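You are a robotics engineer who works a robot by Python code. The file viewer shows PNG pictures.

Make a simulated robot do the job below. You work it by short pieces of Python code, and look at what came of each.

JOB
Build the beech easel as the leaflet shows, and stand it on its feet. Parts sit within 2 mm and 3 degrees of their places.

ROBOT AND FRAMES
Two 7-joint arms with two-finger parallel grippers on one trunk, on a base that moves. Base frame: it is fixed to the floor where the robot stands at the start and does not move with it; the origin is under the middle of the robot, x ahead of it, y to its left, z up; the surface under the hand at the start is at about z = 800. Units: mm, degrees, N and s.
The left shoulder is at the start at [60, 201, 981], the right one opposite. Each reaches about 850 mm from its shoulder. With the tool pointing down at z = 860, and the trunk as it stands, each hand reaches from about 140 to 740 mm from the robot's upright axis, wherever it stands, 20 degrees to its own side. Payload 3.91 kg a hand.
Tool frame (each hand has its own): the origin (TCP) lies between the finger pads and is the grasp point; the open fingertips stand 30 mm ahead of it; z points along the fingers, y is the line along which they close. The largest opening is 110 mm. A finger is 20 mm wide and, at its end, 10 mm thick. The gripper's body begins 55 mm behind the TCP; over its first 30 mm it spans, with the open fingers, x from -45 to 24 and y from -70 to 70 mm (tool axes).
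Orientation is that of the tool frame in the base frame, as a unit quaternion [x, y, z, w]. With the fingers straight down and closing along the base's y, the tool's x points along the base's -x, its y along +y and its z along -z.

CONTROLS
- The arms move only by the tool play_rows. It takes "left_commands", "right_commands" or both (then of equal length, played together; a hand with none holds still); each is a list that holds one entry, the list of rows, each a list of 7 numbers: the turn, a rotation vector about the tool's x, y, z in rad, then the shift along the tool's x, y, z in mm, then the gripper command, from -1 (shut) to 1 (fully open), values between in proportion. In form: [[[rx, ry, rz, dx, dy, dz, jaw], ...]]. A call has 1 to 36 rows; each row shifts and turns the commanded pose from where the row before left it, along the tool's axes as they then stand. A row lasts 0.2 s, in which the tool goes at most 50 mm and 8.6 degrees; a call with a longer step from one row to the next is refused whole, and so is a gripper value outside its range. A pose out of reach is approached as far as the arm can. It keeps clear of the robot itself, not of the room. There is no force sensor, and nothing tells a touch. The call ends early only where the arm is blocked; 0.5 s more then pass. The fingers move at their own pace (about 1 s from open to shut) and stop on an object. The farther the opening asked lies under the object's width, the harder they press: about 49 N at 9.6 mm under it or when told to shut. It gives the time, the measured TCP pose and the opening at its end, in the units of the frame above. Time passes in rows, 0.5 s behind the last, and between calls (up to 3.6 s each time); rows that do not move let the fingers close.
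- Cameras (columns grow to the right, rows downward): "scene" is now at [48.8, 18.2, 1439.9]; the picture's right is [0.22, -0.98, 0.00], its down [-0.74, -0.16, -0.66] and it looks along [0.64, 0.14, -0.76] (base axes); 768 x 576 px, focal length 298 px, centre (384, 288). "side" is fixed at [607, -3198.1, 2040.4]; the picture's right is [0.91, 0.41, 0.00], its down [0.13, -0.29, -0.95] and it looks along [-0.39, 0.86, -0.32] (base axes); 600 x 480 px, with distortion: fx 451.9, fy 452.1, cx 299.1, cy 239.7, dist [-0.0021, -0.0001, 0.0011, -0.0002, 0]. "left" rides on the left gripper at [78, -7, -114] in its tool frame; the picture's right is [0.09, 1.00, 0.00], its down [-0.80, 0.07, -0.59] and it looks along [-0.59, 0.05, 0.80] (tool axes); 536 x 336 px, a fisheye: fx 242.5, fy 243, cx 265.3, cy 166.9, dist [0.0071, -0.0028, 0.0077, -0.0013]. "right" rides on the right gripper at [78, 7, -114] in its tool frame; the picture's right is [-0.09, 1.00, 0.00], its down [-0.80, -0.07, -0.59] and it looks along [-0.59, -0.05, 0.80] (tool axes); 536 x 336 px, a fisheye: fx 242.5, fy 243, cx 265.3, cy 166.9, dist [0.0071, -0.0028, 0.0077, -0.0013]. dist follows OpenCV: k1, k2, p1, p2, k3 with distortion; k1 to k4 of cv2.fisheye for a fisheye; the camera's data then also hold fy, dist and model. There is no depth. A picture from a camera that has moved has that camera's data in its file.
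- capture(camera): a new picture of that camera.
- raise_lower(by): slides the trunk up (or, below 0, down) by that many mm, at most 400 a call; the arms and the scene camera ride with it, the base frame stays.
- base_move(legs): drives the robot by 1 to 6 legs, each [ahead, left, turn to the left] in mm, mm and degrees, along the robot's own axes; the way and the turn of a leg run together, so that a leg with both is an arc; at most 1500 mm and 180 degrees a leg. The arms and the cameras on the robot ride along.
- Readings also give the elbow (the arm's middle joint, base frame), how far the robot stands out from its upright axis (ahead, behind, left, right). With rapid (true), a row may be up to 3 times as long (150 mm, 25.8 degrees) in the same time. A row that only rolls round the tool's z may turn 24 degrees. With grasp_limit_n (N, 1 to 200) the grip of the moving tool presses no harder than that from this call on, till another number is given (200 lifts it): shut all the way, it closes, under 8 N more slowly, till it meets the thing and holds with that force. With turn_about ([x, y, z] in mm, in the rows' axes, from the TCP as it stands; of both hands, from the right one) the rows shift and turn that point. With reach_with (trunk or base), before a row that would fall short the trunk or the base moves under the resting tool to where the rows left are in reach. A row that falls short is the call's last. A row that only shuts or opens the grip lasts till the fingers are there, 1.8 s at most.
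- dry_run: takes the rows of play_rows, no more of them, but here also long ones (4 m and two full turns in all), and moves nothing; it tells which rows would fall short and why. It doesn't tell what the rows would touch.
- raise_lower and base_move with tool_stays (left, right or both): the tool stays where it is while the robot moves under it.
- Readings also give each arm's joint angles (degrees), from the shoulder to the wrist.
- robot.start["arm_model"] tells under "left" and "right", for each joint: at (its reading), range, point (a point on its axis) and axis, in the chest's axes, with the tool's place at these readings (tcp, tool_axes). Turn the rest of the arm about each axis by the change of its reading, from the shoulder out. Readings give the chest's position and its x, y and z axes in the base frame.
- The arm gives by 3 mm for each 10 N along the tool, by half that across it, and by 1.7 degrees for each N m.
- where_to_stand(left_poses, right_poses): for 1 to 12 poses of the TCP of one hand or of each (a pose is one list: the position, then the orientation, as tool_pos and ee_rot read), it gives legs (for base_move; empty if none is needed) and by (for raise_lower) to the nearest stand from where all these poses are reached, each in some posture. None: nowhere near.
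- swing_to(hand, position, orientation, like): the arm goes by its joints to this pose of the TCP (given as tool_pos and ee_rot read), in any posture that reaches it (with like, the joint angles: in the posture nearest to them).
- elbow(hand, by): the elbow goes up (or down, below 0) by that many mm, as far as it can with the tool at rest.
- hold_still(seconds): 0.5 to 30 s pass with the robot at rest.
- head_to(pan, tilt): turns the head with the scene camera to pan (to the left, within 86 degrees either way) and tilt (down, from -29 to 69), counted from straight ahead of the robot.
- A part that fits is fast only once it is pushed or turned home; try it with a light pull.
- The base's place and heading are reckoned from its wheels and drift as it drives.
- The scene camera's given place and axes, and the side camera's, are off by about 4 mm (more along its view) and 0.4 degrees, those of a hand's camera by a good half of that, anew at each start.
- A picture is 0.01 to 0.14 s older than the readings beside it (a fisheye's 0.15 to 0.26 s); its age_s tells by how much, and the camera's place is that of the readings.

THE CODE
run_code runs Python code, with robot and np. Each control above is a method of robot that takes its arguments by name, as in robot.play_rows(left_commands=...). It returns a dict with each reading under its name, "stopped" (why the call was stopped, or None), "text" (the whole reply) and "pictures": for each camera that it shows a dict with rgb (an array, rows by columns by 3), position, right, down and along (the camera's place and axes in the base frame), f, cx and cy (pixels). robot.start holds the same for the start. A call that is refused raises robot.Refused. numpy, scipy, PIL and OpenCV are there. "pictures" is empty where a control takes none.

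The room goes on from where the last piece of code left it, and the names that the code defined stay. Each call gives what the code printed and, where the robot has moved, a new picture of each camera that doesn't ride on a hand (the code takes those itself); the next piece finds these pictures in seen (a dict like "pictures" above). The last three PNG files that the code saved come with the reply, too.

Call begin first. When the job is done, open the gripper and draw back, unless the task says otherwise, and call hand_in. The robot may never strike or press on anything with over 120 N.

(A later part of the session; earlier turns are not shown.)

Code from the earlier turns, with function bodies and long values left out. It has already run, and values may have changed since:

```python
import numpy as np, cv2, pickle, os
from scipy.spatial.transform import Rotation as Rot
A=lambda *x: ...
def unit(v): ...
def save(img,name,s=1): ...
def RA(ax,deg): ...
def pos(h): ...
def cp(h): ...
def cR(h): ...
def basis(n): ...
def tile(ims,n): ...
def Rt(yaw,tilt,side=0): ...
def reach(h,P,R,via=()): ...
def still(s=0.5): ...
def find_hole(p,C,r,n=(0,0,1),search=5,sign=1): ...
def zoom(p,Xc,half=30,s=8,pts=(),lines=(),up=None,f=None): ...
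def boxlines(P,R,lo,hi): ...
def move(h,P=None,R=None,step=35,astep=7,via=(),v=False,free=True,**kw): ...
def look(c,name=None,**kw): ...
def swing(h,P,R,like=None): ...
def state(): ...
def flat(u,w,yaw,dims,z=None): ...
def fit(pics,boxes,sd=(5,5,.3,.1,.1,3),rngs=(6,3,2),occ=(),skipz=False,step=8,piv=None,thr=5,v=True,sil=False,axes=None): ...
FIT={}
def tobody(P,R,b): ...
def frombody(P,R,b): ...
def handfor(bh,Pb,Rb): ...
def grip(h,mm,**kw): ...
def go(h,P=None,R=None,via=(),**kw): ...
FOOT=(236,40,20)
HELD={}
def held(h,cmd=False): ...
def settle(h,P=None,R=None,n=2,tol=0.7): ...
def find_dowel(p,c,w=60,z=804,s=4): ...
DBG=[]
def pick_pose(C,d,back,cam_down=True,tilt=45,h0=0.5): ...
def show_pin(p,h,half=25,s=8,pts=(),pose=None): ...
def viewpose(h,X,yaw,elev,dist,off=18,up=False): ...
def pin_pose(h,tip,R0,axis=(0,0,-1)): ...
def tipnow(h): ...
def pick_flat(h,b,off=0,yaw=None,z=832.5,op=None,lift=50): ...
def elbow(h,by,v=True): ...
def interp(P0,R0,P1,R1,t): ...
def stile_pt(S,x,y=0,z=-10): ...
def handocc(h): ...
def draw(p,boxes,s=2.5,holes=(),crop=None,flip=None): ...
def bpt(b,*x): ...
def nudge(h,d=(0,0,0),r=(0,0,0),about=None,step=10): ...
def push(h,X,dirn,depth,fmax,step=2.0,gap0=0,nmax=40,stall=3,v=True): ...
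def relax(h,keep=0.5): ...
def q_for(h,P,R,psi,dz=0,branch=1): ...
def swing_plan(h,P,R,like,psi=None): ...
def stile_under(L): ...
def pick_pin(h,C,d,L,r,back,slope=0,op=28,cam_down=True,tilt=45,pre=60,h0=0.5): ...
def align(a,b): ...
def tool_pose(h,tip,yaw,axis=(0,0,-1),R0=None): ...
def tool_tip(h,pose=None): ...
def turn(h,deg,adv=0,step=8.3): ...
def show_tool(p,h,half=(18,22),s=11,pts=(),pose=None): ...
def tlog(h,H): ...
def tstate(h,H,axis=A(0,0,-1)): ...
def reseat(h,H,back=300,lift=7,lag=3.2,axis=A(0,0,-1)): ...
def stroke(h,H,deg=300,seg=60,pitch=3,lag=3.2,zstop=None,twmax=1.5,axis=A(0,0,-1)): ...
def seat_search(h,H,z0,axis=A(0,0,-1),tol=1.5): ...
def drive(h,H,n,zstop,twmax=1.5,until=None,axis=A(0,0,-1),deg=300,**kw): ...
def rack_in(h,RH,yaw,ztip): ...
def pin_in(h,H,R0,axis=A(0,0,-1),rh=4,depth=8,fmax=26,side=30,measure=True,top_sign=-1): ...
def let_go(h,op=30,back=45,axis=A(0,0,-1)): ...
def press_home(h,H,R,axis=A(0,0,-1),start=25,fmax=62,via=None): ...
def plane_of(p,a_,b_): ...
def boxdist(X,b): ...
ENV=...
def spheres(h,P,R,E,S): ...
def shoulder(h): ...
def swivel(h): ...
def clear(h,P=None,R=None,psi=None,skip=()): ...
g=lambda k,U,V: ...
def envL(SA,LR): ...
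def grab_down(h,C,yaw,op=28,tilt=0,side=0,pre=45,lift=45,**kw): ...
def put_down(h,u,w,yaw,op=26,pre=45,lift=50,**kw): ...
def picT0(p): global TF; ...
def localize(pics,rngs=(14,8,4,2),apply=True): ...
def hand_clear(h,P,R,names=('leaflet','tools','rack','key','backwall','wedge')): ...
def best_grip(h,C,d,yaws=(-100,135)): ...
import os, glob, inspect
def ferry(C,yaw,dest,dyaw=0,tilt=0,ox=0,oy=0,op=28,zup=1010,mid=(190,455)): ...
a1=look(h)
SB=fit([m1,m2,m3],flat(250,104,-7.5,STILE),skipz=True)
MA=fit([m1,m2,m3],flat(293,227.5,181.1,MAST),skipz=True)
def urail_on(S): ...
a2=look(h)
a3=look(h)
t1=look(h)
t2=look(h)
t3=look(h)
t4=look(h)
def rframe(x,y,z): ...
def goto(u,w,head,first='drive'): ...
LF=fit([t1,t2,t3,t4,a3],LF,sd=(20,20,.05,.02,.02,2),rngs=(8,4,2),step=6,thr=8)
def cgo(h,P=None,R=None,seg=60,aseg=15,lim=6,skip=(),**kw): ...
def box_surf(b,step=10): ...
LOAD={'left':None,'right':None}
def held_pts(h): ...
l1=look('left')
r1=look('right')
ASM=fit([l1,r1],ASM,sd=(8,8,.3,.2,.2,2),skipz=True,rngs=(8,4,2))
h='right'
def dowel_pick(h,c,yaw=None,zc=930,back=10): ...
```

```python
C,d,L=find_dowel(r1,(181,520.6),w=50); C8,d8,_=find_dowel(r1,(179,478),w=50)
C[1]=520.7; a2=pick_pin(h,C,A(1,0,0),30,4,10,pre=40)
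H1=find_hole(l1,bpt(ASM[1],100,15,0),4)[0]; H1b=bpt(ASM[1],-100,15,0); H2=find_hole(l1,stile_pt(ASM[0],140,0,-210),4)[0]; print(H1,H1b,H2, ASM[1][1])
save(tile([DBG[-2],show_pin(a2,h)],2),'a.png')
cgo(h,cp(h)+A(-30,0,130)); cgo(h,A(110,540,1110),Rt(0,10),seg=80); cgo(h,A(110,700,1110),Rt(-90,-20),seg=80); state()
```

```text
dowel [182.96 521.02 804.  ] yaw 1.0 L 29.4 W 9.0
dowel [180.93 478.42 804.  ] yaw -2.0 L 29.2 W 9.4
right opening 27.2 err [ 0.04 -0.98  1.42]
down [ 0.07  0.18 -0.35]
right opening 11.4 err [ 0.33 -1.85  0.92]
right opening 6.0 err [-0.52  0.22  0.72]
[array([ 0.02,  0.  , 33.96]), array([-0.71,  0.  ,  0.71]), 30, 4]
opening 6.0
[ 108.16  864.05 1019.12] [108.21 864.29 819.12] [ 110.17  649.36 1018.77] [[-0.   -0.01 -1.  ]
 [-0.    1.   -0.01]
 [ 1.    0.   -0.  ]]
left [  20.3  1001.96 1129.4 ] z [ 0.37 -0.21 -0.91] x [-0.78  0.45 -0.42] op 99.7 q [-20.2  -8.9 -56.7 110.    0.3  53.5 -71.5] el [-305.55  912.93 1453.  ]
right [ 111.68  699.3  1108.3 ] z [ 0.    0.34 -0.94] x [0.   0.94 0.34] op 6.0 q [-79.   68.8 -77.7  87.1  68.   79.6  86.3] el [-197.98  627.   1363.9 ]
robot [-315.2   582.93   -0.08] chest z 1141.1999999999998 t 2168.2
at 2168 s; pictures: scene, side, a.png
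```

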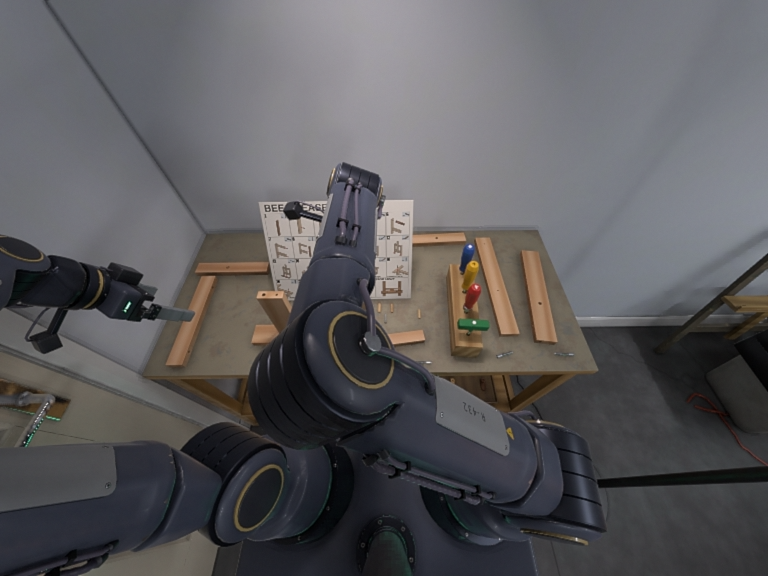

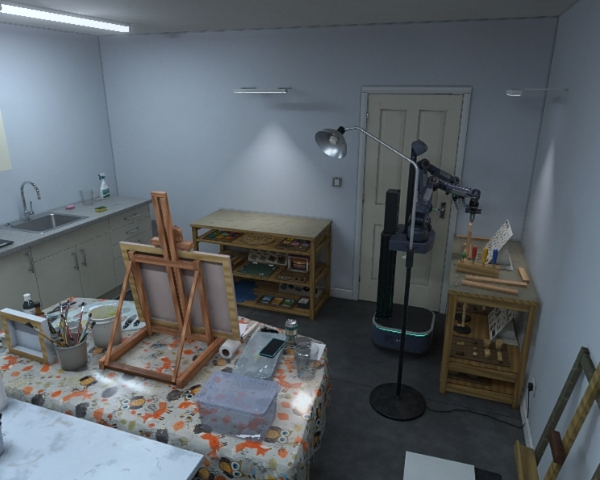

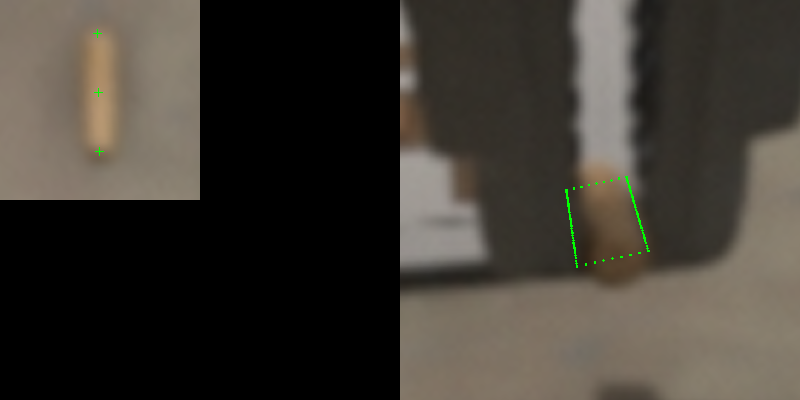

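```python
elbow(h,120)
H1[2]=1020; H2[2]=1020
cgo(h,A(108,800,1090),Rt(-90,-45),seg=80); elbow(h,60)
H1=pin_in(h,H1,Rt(-90,-45)); let_go(h); state()
```

```text
right elbow [-140.26  497.84 1436.2 ]
right elbow [ -86.82  488.32 1413.8 ]
right cmd [ 108.16  810.04 1075.03] err [-2.8  -0.77 -2.23] [-0.   -0.23 -0.34] open 6.0
hole [ 108.01  862.98 1020.  ] d [-0.15 -1.06  0.  ] r 3.9 q 0.80
lateral [-0.61 -0.82  0.  ] gap 3.1
push 1.7:0N 0.2:0N -0.9:1N -3.2:0N | lat [-0.43 -0.43  0.  ] rot [0.03 0.1  0.05]
push -3.7:6N -4.6:11N -6.7:11N -6.4:20N -7.5:24N -8.0:30N | lat [ 0.11 -0.81  0.  ] rot [-0.51  0.    0.11]
right opening 29.8 err [-0.37  0.93  0.14]
left [  21.84 1002.35 1129.3 ] z [ 0.37 -0.21 -0.91] x [-0.78  0.45 -0.42] op 99.7 q [-20.2  -8.8 -57.  110.1   0.5  53.4 -71.9] el [-302.93  913.03 1450.4 ]
right [ 110.56  823.83 1098.9 ] z [ 0.    0.71 -0.71] x [0.   0.71 0.71] op 29.8 q [-51.1  51.9 -15.7  84.1  52.4  39.2  93. ] el [ -88.44  498.77 1408.5 ]
robot [-315.3   582.93   -0.08] chest z 1142.0999999999997 t 2198.4
at 2198 s; pictures: scene, side, pin.png
```

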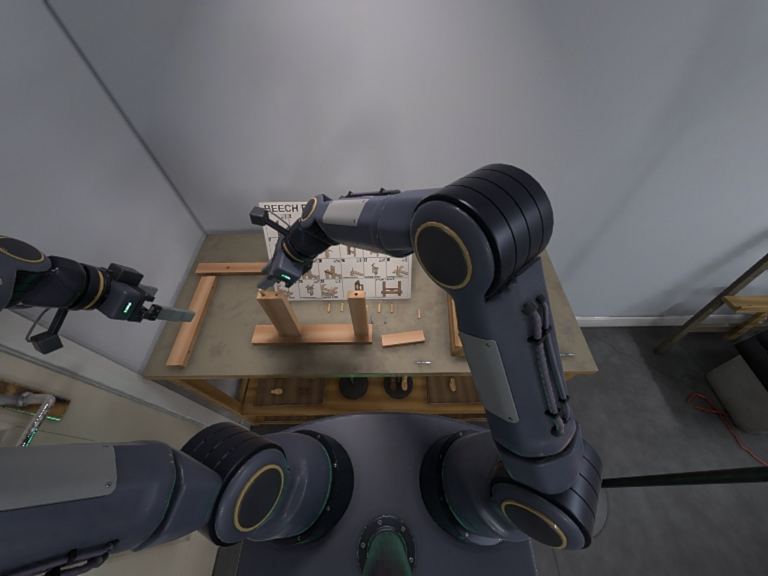

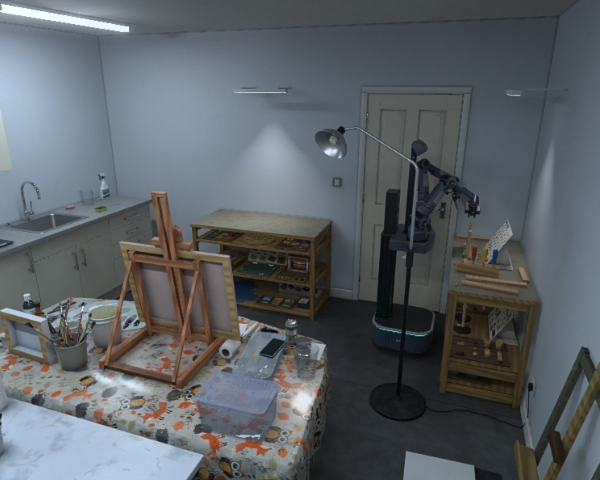

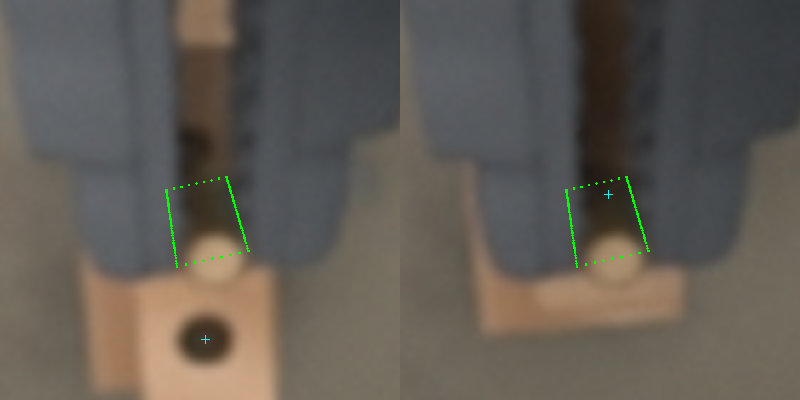

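```python
cgo(h,A(110,700,1120),Rt(-90,-20),seg=80); cgo(h,A(110,500,1110),Rt(-10,15),seg=80); elbow(h,60)
g_='left'; grip(g_,0); cgo(g_,A(108,880,1130),Rt(0,0),seg=80)
print('proud',press_home(g_,H1,Rt(0,0),start=27,fmax=76)); state()
```

```text
right elbow [-181.33  393.91 1471.8 ]
left opening 0.1 err [0.04 2.48 0.3 ]
left opening 0.1 err [ 0.53  1.04 -1.1 ]
STOPPED stopped in row 1 (left hand): the arm was blocked; the commanded pose is now the measured one ['stopped in row 1 (left hand): the arm was blocked; the commanded pose is now the measured one']
push 24.3:0N 23.3:1N 21.7:4N 21.5:12N 20.9:18N 19.7:23N 18.0:25N 17.9:33N 15.7:34N 15.3:41N 13.1:42N 11.3:44N 11.5:53N 9.9:57N 9.2:63N 9.2:71N 9.5:80N | lat [5.03 1.91 0.  ] rot [ 0.31 -0.83 -0.05]
proud 9.470596246811965
left [ 106.12  863.57 1100.2 ] z [ 0.  0. -1.] x [-1. -0. -0.] op 0.1 q [-26.1  17.2 -36.  103.1 -11.4  60.3  -2.7] el [-165.91  846.62 1461.7 ]
right [ 109.41  500.21 1108.7 ] z [ 0.25 -0.05 -0.97] x [-0.95  0.17 -0.25] op 29.8 q [-59.8  25.9 -37.5 109.1 -15.4  47.   43.4] el [-184.49  391.84 1471.6 ]
robot [-315.3   582.93   -0.08] chest z 1142.9999999999998 t 2234.1
at 2234 s; pictures: scene, side
```

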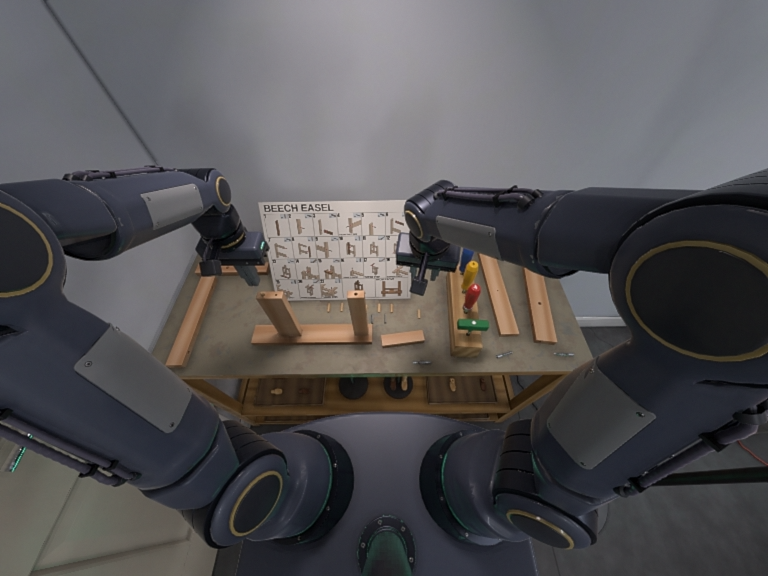

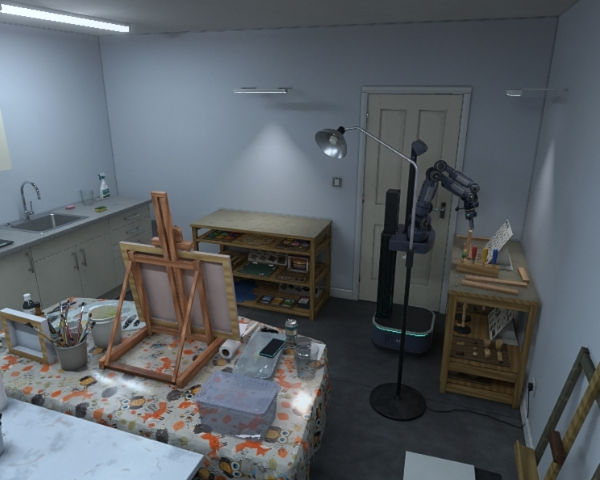

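```python
grip(g_,100); Pv,Rv=viewpose(g_,H1+A(0,0,6),-10,12,190); cgo(g_,A(20,880,1130),Rt(-5,30),seg=80); cgo(g_,Pv,Rv); settle(g_,n=1); a=look(g_)
ASM=fit([a],ASM,sd=(3,3,.3,.2,.2,1),skipz=True)
Ht=bpt(ASM[1],100,15,0)
save(zoom(a,Ht+A(0,0,5),(45,25),10,pts=[Ht,Ht+A(0,0,12)],lines=boxlines(*ASM[1]),up=(0,0,1)),'a.png'); save(draw(a,ASM),'b.png')
```

```text
left opening 100.3 err [-1.88  0.97 -3.6 ]
left cmd [  78.7   868.87 1111.33] err [-2.3   2.34 -2.23] [ 0.04 -0.21  0.12] open 100.3
fit d [-2.26  1.53  0.27 -0.06  0.06 -0.13] n 74 med px 0.36 sd [1.17 0.75 0.26 0.08 0.15 0.26] -> P [106.72 790.85 809.26] yaw -89.55
at 2244 s; pictures: scene, side, a.png, b.png
```

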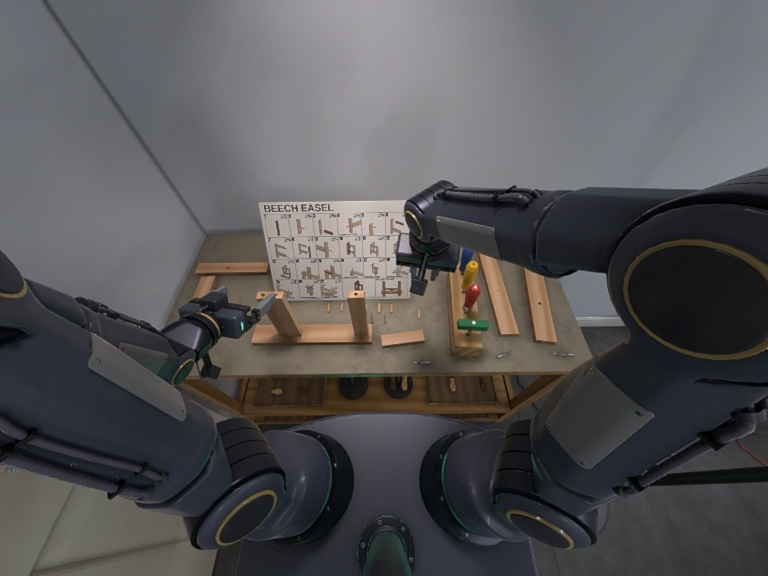

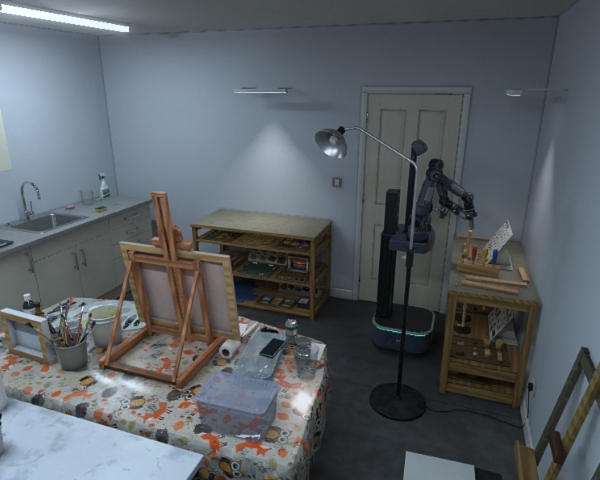

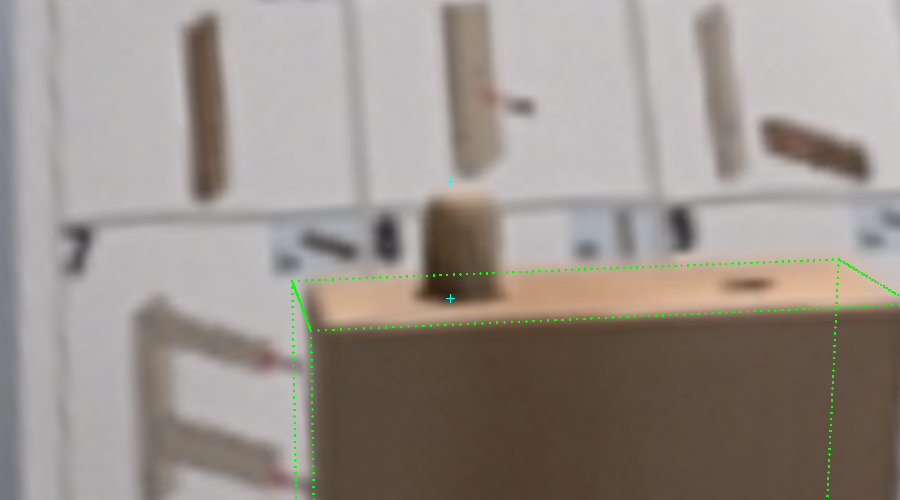

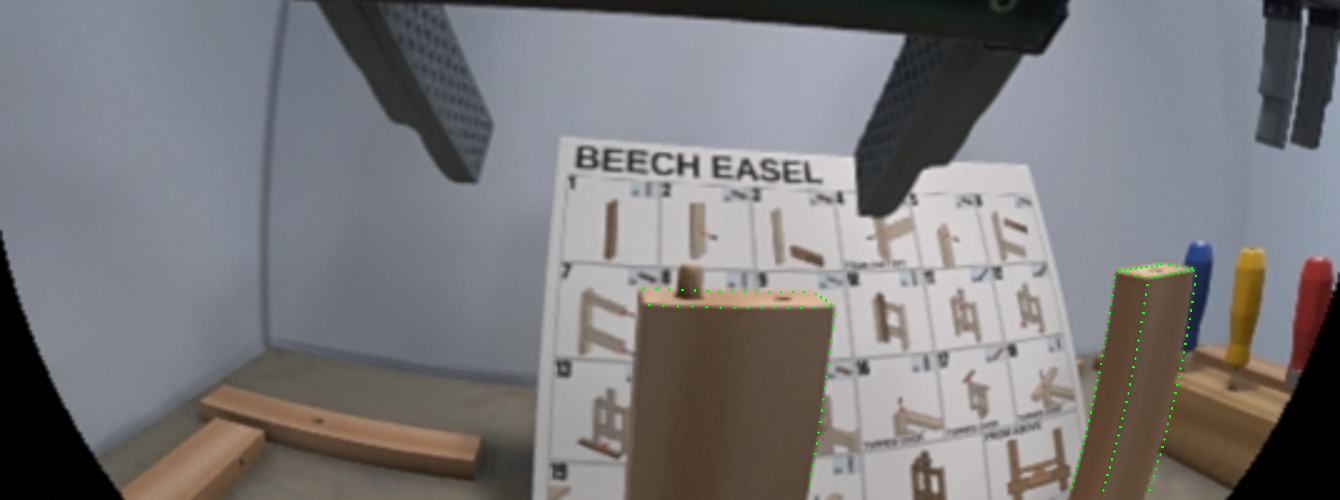

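```python
cgo(g_,A(20,960,1130),Rt(-20,30),seg=80)
ASM=fit([l1,r1],ASM,sd=(3,3,.3,.2,.2,1),skipz=True); ENV['stileA'],ENV['lrail'],ENV['urail']=ASM
d=RA([0,0,1],-10)@A(1,0,0); P,R=pick_pose(C8,d,10); print(clear(h,P,R))
cgo(h,P+A(0,10,150),R,seg=80); cgo(h,P+A(0,0,40),R)
a2=pick_pin(h,C8,d,30,4,10,pre=40)
save(show_pin(a2,h),'a.png')
cgo(h,cp(h)+A(-20,20,130)); cgo(h,A(110,520,1110),Rt(0,10),seg=80); cgo(h,A(110,590,1100),Rt(-90,-45),seg=80); elbow(h,100)
H2=pin_in(h,H2,Rt(-90,-45)); let_go(h); state()
```

```text
fit d [ 2.25 -1.54 -0.24  0.06 -0.05  0.13] n 392 med px 0.31 sd [0.1  0.12 0.15 0.04 0.04 0.03] -> P [108.97 789.3  809.03] yaw -89.43
[(18, 'key', 19), (25, 'rack', 20), (44, 'tools', 18)]
nearest (18, 'key', 20, [157.0, 483.0, 869.0])
right opening 27.6 err [-0.08 -0.71 -1.48]
right cmd [157.16 482.61 840.78] err [-1.68  1.92 -3.08] [-0.02 -0.37 -0.35] open 27.6
down [ 1.39 -1.11  0.87]
right opening 11.9 err [ 1.48 -1.33  1.92]
right opening 6.0 err [ 1.93 -0.66  1.02]
[array([ 0.91,  0.  , 33.69]), array([-0.71,  0.  ,  0.71]), 30, 4]
opening 6.0
nearest (19, 'key', 20, [156.0, 484.0, 862.0])
right elbow [-113.88  363.89 1450.6 ]
hole [ 110.25  648.26 1020.  ] d [ 0.08 -1.11  0.  ] r 3.8 q 0.87
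lateral [ 0.6  -0.48  0.  ] gap 3.2
push 2.3:2N 0.7:1N 0.0:5N -0.0:11N 0.0:17N | lat [-0.72  1.    0.  ] rot [0.12 0.05 0.01]
not entered
Traceback (most recent call last):
  File "code143", line 8, in <module>
    H2=pin_in(h,H2,Rt(-90,-45)); let_go(h); state()
RuntimeError: pin did not enter
at 2293 s; pictures: scene, side, a.png, pin.png
```

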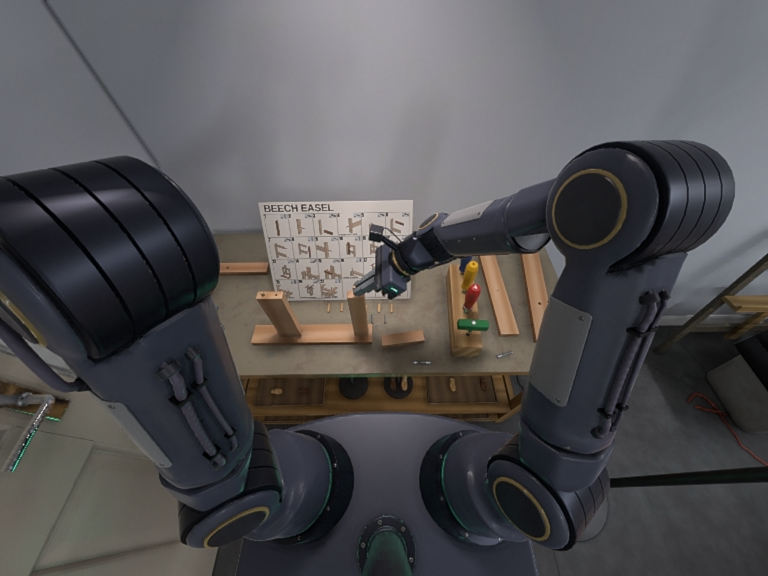

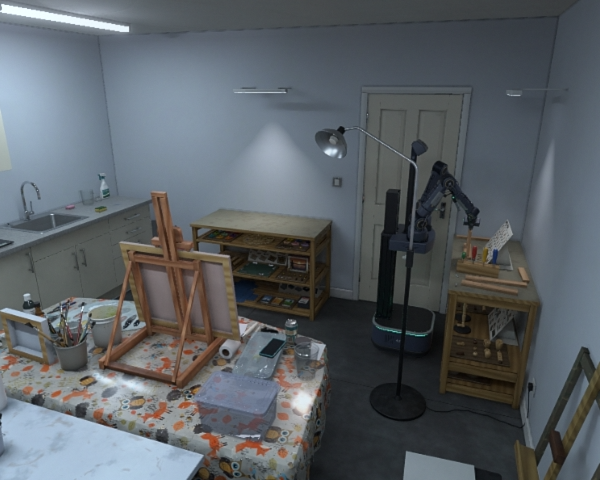

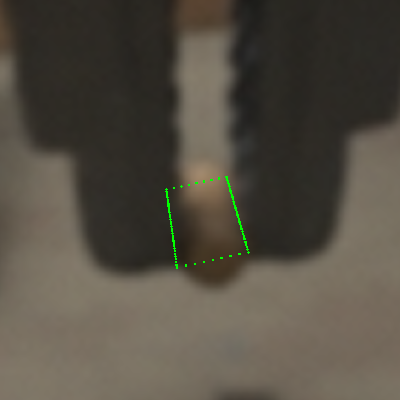

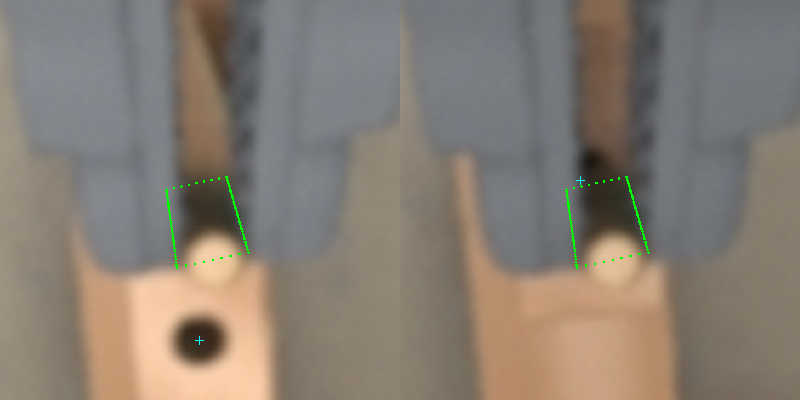

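```python
def tipavg(h,n=2):
    return np.mean([(still(),tipnow(h))[1] for i in range(n)],0)
def pin_try(h,H,axis=A(0,0,-1),offs=((0,0),),fmax=13,need=2.2,tipf=None):
    """centre the tip 2 mm above the hole (plus offsets) and press lightly until it goes in"""
    a_,b_=basis(axis); tipf=tipf or tipavg
    for o in offs:
        T=H+o[0]*a_+o[1]*b_
        for i in range(4):
            t=tipf(h)-T; lat=t-axis*(t@axis); g=-t@axis
            if np.linalg.norm(lat)<0.55 and g>1.2: break
            nudge(h,-lat*0.65+axis*min(0,g-2.2))
        got,F=push(h,T+t,axis,g+need+0.8,fmax,step=1.5,gap0=g)
        if got>=g+need: relax(h,0); return True
        relax(h,-2.5)
    return False
RING=[(0,0)]+[(1.3*np.cos(k*np.pi/3),1.3*np.sin(k*np.pi/3)) for k in(0,3,1,4,2,5)]
def pin_in(h,H,R0,axis=A(0,0,-1),rh=4,depth=8,fmax=26,side=30,measure=True,offs=RING[:1]*2+RING[1:]):
    """held pin into the hole at H (axis points into the hole); returns the hole as measured"""
    H=A(H); axis=A(axis); lean=R0[:,2]-axis*(R0[:,2]@axis); lean=unit(lean) if np.linalg.norm(lean)>.2 else -R0[:,0]
    ims=[]
    if measure:
        P,R=pin_pose(h,H-axis*16-lean*side,R0,axis); go(h,P,R); settle(h,n=1); a=look(h)
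        C,rr,q=find_hole(a,H,rh,n=axis,search=4); print('hole',C,'d',C-H,'r %.1f q %.2f'%(rr,q))
        ims.append(show_pin(a,h,25,8,pts=[C]))
        if q>0.35: H=H+(C-H)*0.7
        P,R=pin_pose(h,H-axis*10,R0,axis); go(h,P,R,step=15); settle(h,n=1); go(h,P+axis*6.5,R,step=4)
    if not pin_try(h,H,axis,offs):
        a=look(h,free=False); ims.append(show_pin(a,h,25,8,pts=[H])); save(tile(ims,3),'pin.png'); raise RuntimeError('pin did not enter')
    g=-(tipnow(h)-H)@axis
    push(h,tipnow(h),axis,depth+g,fmax,step=2,gap0=g); relax(h,0.3)
    a=look(h,free=False); ims.append(show_pin(a,h,25,8,pts=[H])); save(tile(ims,3),'pin.png')
    return H
open('h24.py','w').write(''.join(inspect.getsource(f) for f in(tipavg,pin_try,pin_in,dowel_pick)))
H2=A(110.2,648.6,1020); print(tipavg(h)-H2)
H2=pin_in(h,H2,Rt(-90,-45),measure=False,offs=RING[:1]*2); let_go(h)
```

```text
[-2.05  0.49 -0.  ]
push 1.3:0N -1.1:0N -2.5:0N -4.4:0N | lat [-0.16 -0.01  0.  ] rot [0.02 0.   0.12]
push -3.5:7N -5.1:9N -5.7:15N -7.2:17N -8.1:21N | lat [ 0.17 -0.41  0.  ] rot [ 0.13 -0.27 -0.13]
right opening 30.1 err [ 0.91 -0.39 -1.34]
at 2315 s; pictures: scene, side, pin.png
```

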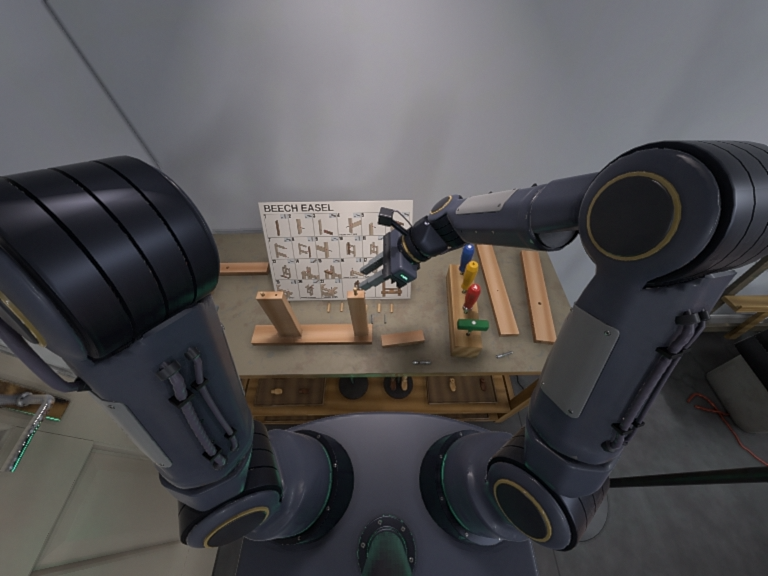

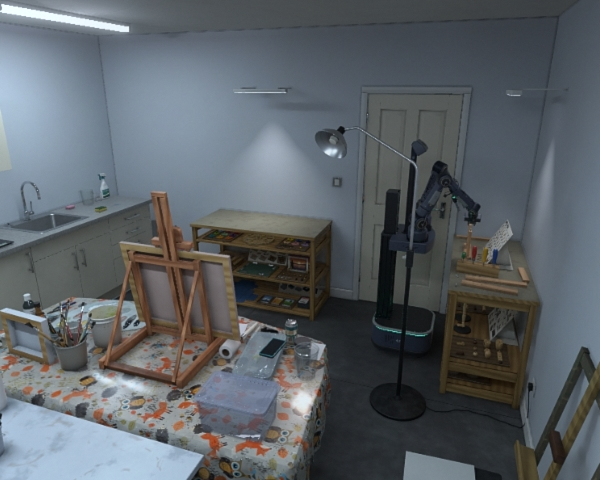

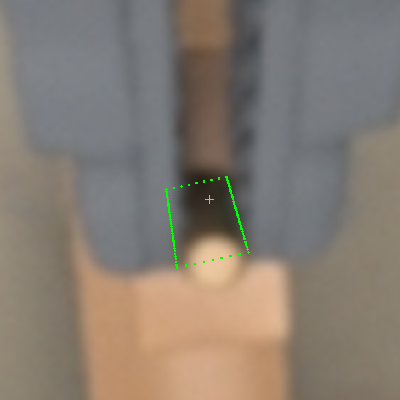

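```python
cgo(h,A(110,630,1110),Rt(0,0),seg=80,aseg=20)
print('proud',press_home(h,H2,Rt(0,0),start=27,fmax=64))
grip(h,100); cgo(h,A(110,500,1110)); cgo(h,A(240,130,1080),Rt(-5,10),seg=90); cgo(h,A(270,110,960),Rt(-8,0),seg=80); settle(h,n=1); b1=look(h)
cgo(h,A(170,125,930),seg=80); settle(h,n=1); b2=look(h)
SB=fit([b1,b2],SB,skipz=True); MA=fit([b1,b2],MA,skipz=True)
save(tile([draw(t,[SB,MA],2) for t in(b1,b2)],1),'a.png'); print(find_hole(b2,bpt(SB,-45,0,10),5)); print(bpt(SB,-45,0,10),SB[1]); state()
```

```text
right opening 0.1 err [ 0.91 -1.24 -0.9 ]
push 26.0:5N 22.2:1N 22.1:9N 22.0:17N 20.7:21N 19.9:27N 19.3:33N 17.6:36N 16.8:41N 15.5:45N 14.6:50N 13.2:54N 12.6:61N 10.9:63N 9.2:66N | lat [0.05 0.14 0.  ] rot [ 0.3  -0.69 -0.08]
proud 9.195175530468305
right opening 99.3 err [ 0.36 -0.36  1.4 ]
fit d [ 1.24  0.33  1.22 -0.01  0.01  0.08] n 105 med px 0.07 sd [0.45 0.09 0.36 0.1  0.1  0.04] -> P [250.57 105.21 811.38] yaw -7.82
fit d [-0.12 -0.57  0.72  0.06  0.05 -0.02] n 70 med px 0.14 sd [5.   0.22 0.4  0.1  0.1  0.07] -> P [293.   227.98 809.82] yaw -178.87
(array([205.77, 111.29, 821.37]), 4.532188058241792, np.float32(0.70753))
[205.99 111.34 821.37] [[ 0.99  0.14 -0.  ]
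 [-0.14  0.99  0.  ]
 [ 0.   -0.    1.  ]]
left [  21.85  960.93 1129.3 ] z [ 0.47 -0.17 -0.87] x [-0.82  0.3  -0.5 ] op 100.3 q [ -57.7   31.2 -121.8  120.  -126.3  -64.8   72.8] el [-162.74  740.19 1466.5 ]
right [169.09 123.71 929.5 ] z [ 0.  0. -1.] x [-0.99  0.13  0.  ] op 99.3 q [ 11.9  45.2 -28.4  81.2   3.7  46.4 -25.7] el [ -21.48  246.57 1347.3 ]
robot [-315.2   582.93   -0.08] chest z 1142.8999999999999 t 2359.3
at 2359 s; pictures: scene, side, a.png
```

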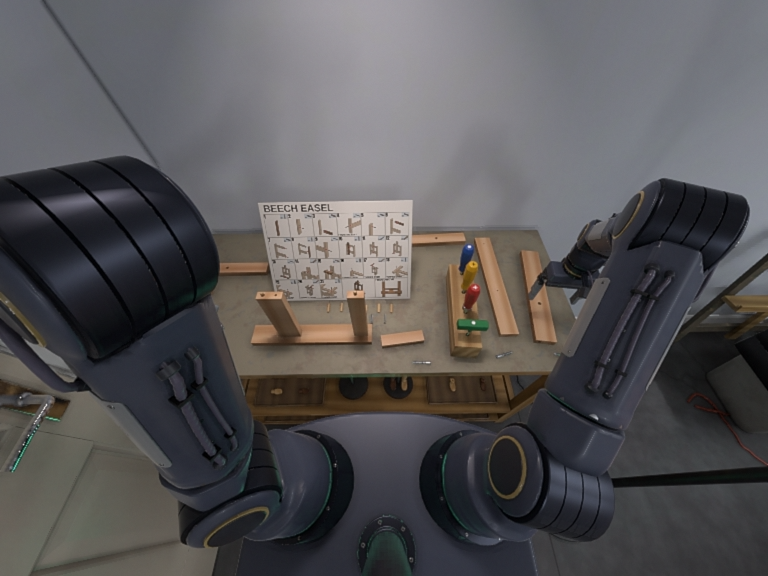

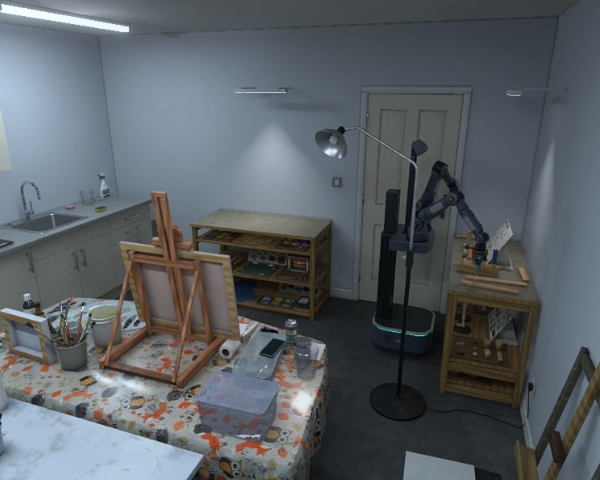

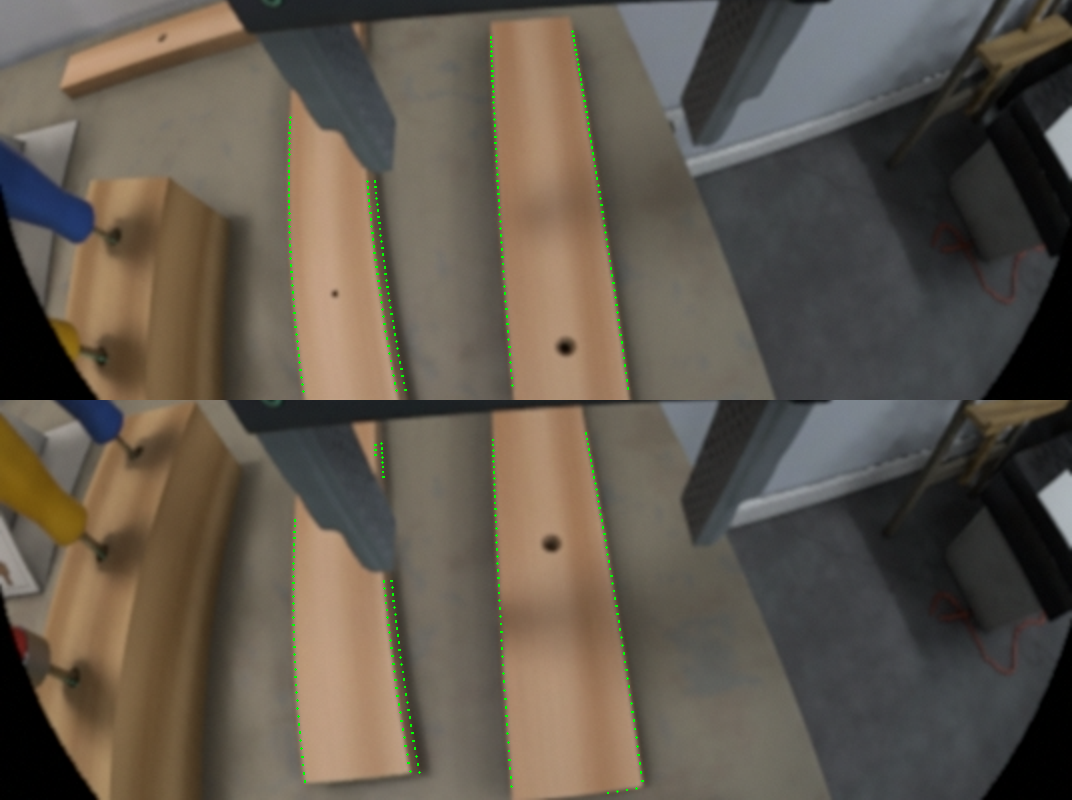

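```python
SB[0][2]=810; SB[0][:2]=(249.9,105.1)
pick_flat(h,SB,off=32,yaw=-8,op=80,lift=60); a=look(h)
bb=frombody(a['P'],a['R'],HELD[h]); print(find_hole(a,bpt(bb,-45,0,10),4.5)[0]-bpt(bb,-45,0,10))
b_=fit([a],bb,sd=(1,1,.3,.2,.2,.5),rngs=(3,2),step=5)
cgo(h,A(200,120,1000),seg=80); cgo(h,A(120,200,1120),Rt(-30,0),seg=80); cgo(h,A(110,500,1120),Rt(-90,0),seg=80); elbow(h,60)
save(draw(a,[b_]),'a.png'); state()
q=swing_plan('left',A(-20,1000,1130),Rt(-20,30),[0,0,-30,120,0,50,-30],psi=25)
```

```text
right opening 80.4 err [-0.92 -1.39 -0.3 ]
right opening 55.5 err [ 0.41  0.28 -3.1 ]
in hand [32.31 -0.   19.96] y was -0.24
[ 1.87 -0.94  0.  ]
fit d [-0.04 -0.29 -0.59  0.03  0.09  0.23] n 35 med px 0.06 sd [0.99 0.14 0.2  0.2  0.19 0.1 ] -> P [249.57 104.85 872.27] yaw -7.70
right cmd [ 110.  500. 1120.] err [-2.58  0.36  3.1 ] [0.08 0.08 0.09] open 55.5
right elbow [-160.82  414.74 1465.8 ]
left [  22.94  962.15 1129.7 ] z [ 0.47 -0.17 -0.87] x [-0.82  0.29 -0.5 ] op 100.3 q [ -57.6   31.2 -121.7  120.  -126.3  -64.8   72.9] el [-161.16  738.47 1466.4 ]
right [ 107.44  500.56 1122.8 ] z [-0.  0. -1.] x [-0.  1.  0.] op 55.5 q [-57.   31.1 -42.1  98.5   1.6  63.8 107.1] el [-160.82  414.74 1465.8 ]
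robot [-315.2   582.93   -0.08] chest z 1142.2999999999997 t 2380.3
to q [ 14. -15. -32. 118.   9.  49. -76.] margin 34
   elbow [-338.  740. 1457.] [-158.  897. 1467.]
   wrist [-116.  996. 1234.] [ -67. 1045. 1308.]
   tip [ -13.  956. 1049.] [ 104. 1159. 1104.]
   cam [-140. 1003. 1135.] [ -53. 1106. 1190.]
at 2380 s; pictures: scene, side, a.png
```

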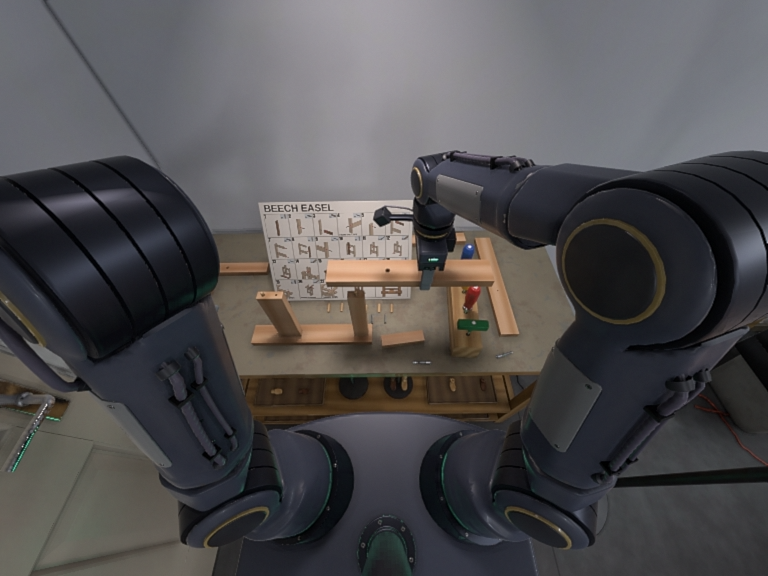

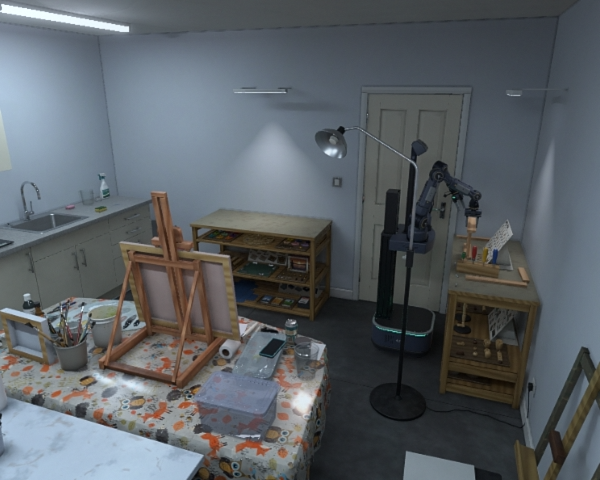

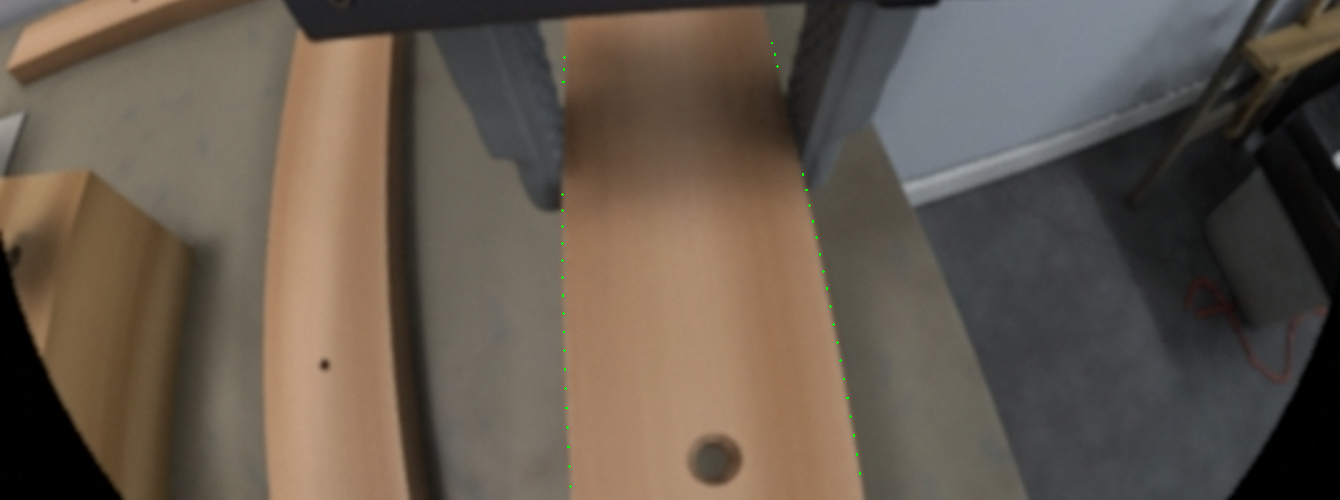

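```python
C,rr,qq=find_hole(a,bpt(b_,-45,0,10),5.4); dlt=C-bpt(b_,-45,0,10); print(dlt,rr,qq)
b_[0]=b_[0]+b_[1][:,0]*(dlt@b_[1][:,0]); HELD[h]=tobody(a['P'],a['R'],b_); print(HELD[h][0])
g_='left'; grip(g_,50); cgo(g_,A(0,920,1160),Rt(-20,30))
q=swing_plan(g_,A(-20,930,1160),Rt(-20,30),[0,0,-30,120,0,50,-30],psi=25)
swing(g_,A(-20,930,1160),Rt(-20,30),like=q); grip(g_,105)
Pv,Rv=viewpose(g_,A(109,757,1030),0,25,240); cgo(g_,Pv,Rv); settle(g_,n=1); v1=look(g_)
Pv,Rv=viewpose(g_,A(109,800,1030),-60,22,260); cgo(g_,Pv,Rv); settle(g_,n=1); v2=look(g_)
save(tile([draw(t,ASM+[held(h)],2) for t in(v1,v2)],1),'a.png'); state()
```

```text
[ 1.92 -0.5   0.  ] 5.021246865168654 0.7288387
[30.34 -0.28 20.55]
left opening 50.4 err [ 2.1   1.61 -0.2 ]
to q [ 29. -23.  -6. 125.   9.  50. -64.] margin 27
   elbow [-370.  675. 1452.] [-149.  897. 1464.]
   wrist [-116.  956. 1214.] [ -66. 1011. 1338.]
   tip [  -6.  916. 1043.] [ 104. 1102. 1135.]
   cam [-137.  963. 1106.] [ -53. 1061. 1220.]
left swung [ -19.01  929.49 1160.2 ] err [ 0.99 -0.51  0.2 ] joints [ 25.2 -23.1  -8.3 124.7   6.7  50.4 -61.7] None
left opening 105.1 err [ 0.94  0.84 -0.72]
left [  64.1  895.7 1111. ] z [ 0.39 -0.66 -0.64] x [-0.32  0.56 -0.77] op 105.1 q [-72.5 -32.3 -90.7 112.7  -1.5  52.8 -85.8] el [-309.08 1042.65 1352.2 ]
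right [ 107.48  499.76 1122.3 ] z [-0.  0. -1.] x [-0.  1.  0.] op 55.5 q [-57.   31.1 -42.1  98.5   1.6  63.8 107.1] el [-159.96  414.17 1462.6 ]
robot [-315.2   582.93   -0.08] chest z 1143.0999999999997 t 2401.1
at 2401 s; pictures: scene, side, a.png
```

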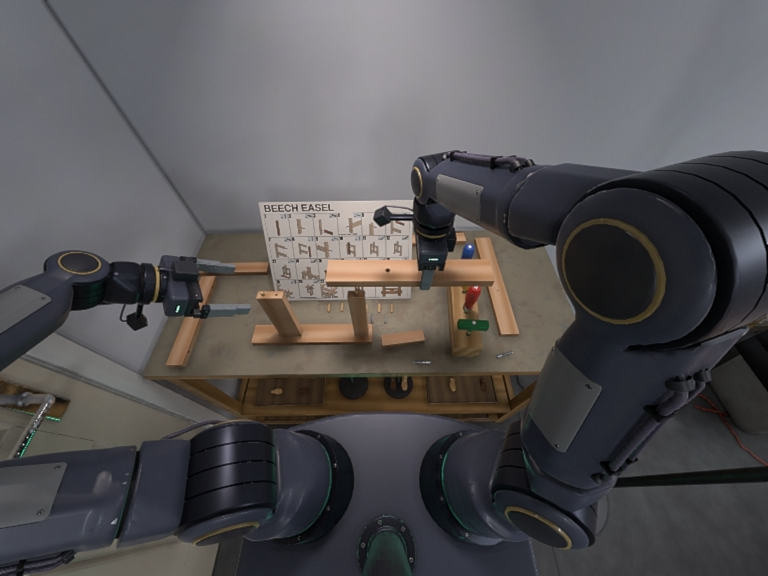

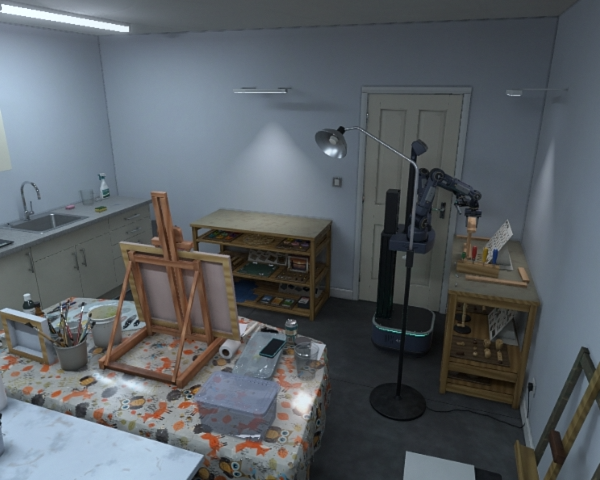

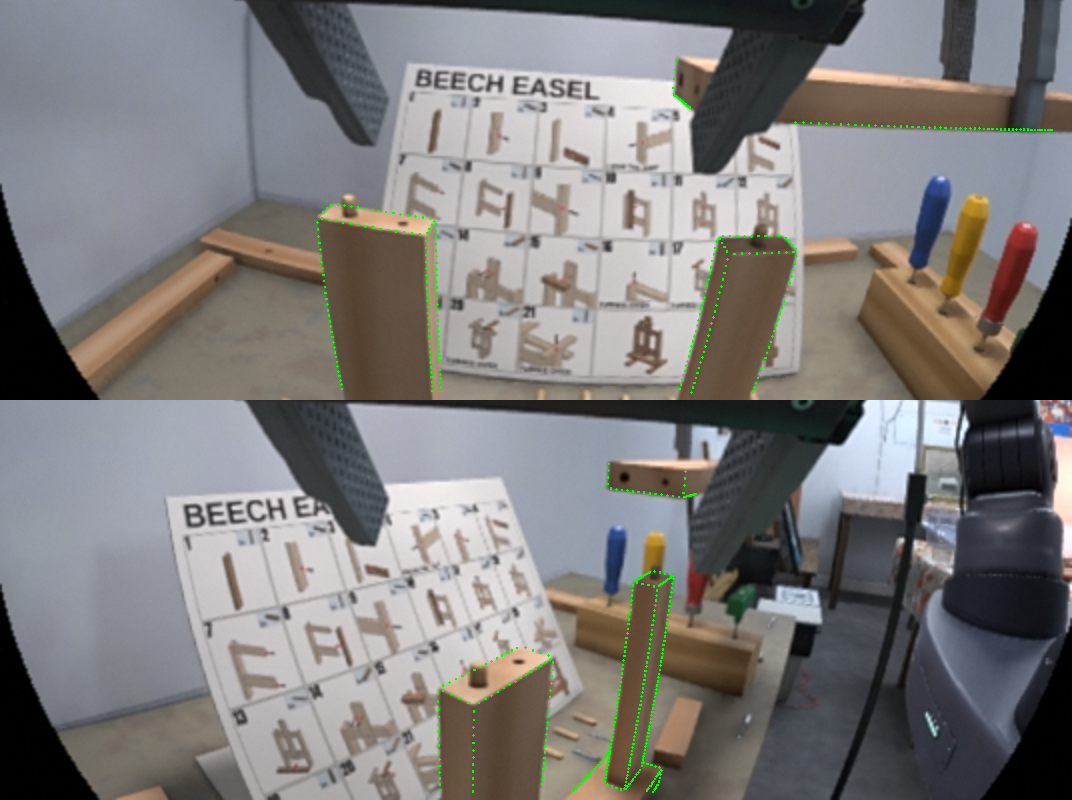

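```python
ASM=fit([v1,v2],ASM,sd=(3,3,.3,.2,.2,1),skipz=True,occ=[held(h)]); ENV['stileA'],ENV['lrail'],ENV['urail']=ASM
LRf=fit([v1,v2],ASM[1],sd=(1,1,.5,.3,.3,1),rngs=(3,2),step=4); URf=fit([v1,v2],ASM[2],sd=(1,1,.5,.3,.3,1),rngs=(3,2),step=4,occ=[ASM[1]])
D1=bpt(LRf,100,15,0); D2=bpt(URf,-100,0,0); print(D1,D2,np.linalg.norm(D1-D2),H1,H2)
x=unit((D2-D1)*A(1,1,0)); RB=np.stack([x,np.cross([0,0,1],x),[0,0,1]],1); PB=(D1+D2)/2-x*32.5; PB[2]=1030
Pv,Rv=viewpose(g_,A(109,850,1030),-45,8,300); cgo(g_,Pv,Rv); settle(g_,n=1); print(pos(g_))
P,R=handfor(HELD[h],PB,RB); cgo(h,P+A(0,0,60),R,seg=80); elbow(h,60); cgo(h,P+A(0,0,18),R,step=12); settle(h,n=2)
v3=look(g_); bb=held(h)
Pv,Rv=viewpose(g_,A(109,757,1030),0,6,290); cgo(g_,Pv+A(-30,30,0),Rv); cgo(g_,Pv,Rv); settle(g_,n=1); v4=look(g_)
b_=fit([v3,v4],bb,sd=(2,2,2,.5,.5,.5),rngs=(4,2),step=5,occ=handocc(h)); print(bpt(b_,-75,0,-10)-D1,bpt(b_,140,0,-10)-D2)
save(tile([draw(t,[ASM[0],LRf,URf,b_],2) for t in(v3,v4)],1),'a.png'); state()
```

```text
fit d [ 0.11 -0.27 -0.14 -0.16  0.   -0.15] n 255 med px 0.38 sd [0.21 0.16 0.11 0.05 0.07 0.05] -> P [109.07 789.03 808.89] yaw -89.58
fit d [ 0.43  0.33  0.04  0.28 -0.24 -0.18] n 205 med px 0.24 sd [0.18 0.1  0.11 0.09 0.14 0.16] -> P [108.89 849.49 918.86] yaw -148.04
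fit d [ 0.32 -0.44  0.07 -0.27 -0.07  1.36] n 270 med px 0.39 sd [0.11 0.16 0.15 0.14 0.09 0.23] -> P [110.24 648.72 919.11] yaw -63.45
[ 108.24  864.12 1018.91] [ 109.95  649.29 1019.11] 214.82967452907513 [ 108.05  863.3  1020.  ] [ 110.2  648.6 1020. ]
[   1.1   970.51 1088.5 ]
right cmd [ 109.04  629.82 1116.41] err [ 2.32 -3.1  -0.71] [-0.1   0.05 -0.06] open 55.5
right elbow [-122.65  565.61 1389.7 ]
Traceback (most recent call last):
  File "code148", line 8, in <module>
    Pv,Rv=viewpose(g_,A(109,757,1030),0,6,290); cgo(g_,Pv+A(-30,30,0),Rv); cgo(g_,Pv,Rv); settle(g_,n=1); v4=look(g_)
                                                ~~~^^^^^^^^^^^^^^^^^^^^^^
  File "code137", line 8, in cgo
    if not ok: raise RuntimeError('not in reach: '+t)
               ^^^^^^^^^^^^^^^^^^^^^^^^^^^^^^^^^^^^^^
RuntimeError: not in reach: left hand would fall short: row 3, 4 (row 3: joint 4 at its end (1 is at the shoulder); short by 33.0 mm and 8.0 degrees; the last pose is in reach with the trunk moved by -200.0 mm; with reach_with the robot looks for a place from which the rows are in reach)
at 2413 s; pictures: scene, side
```

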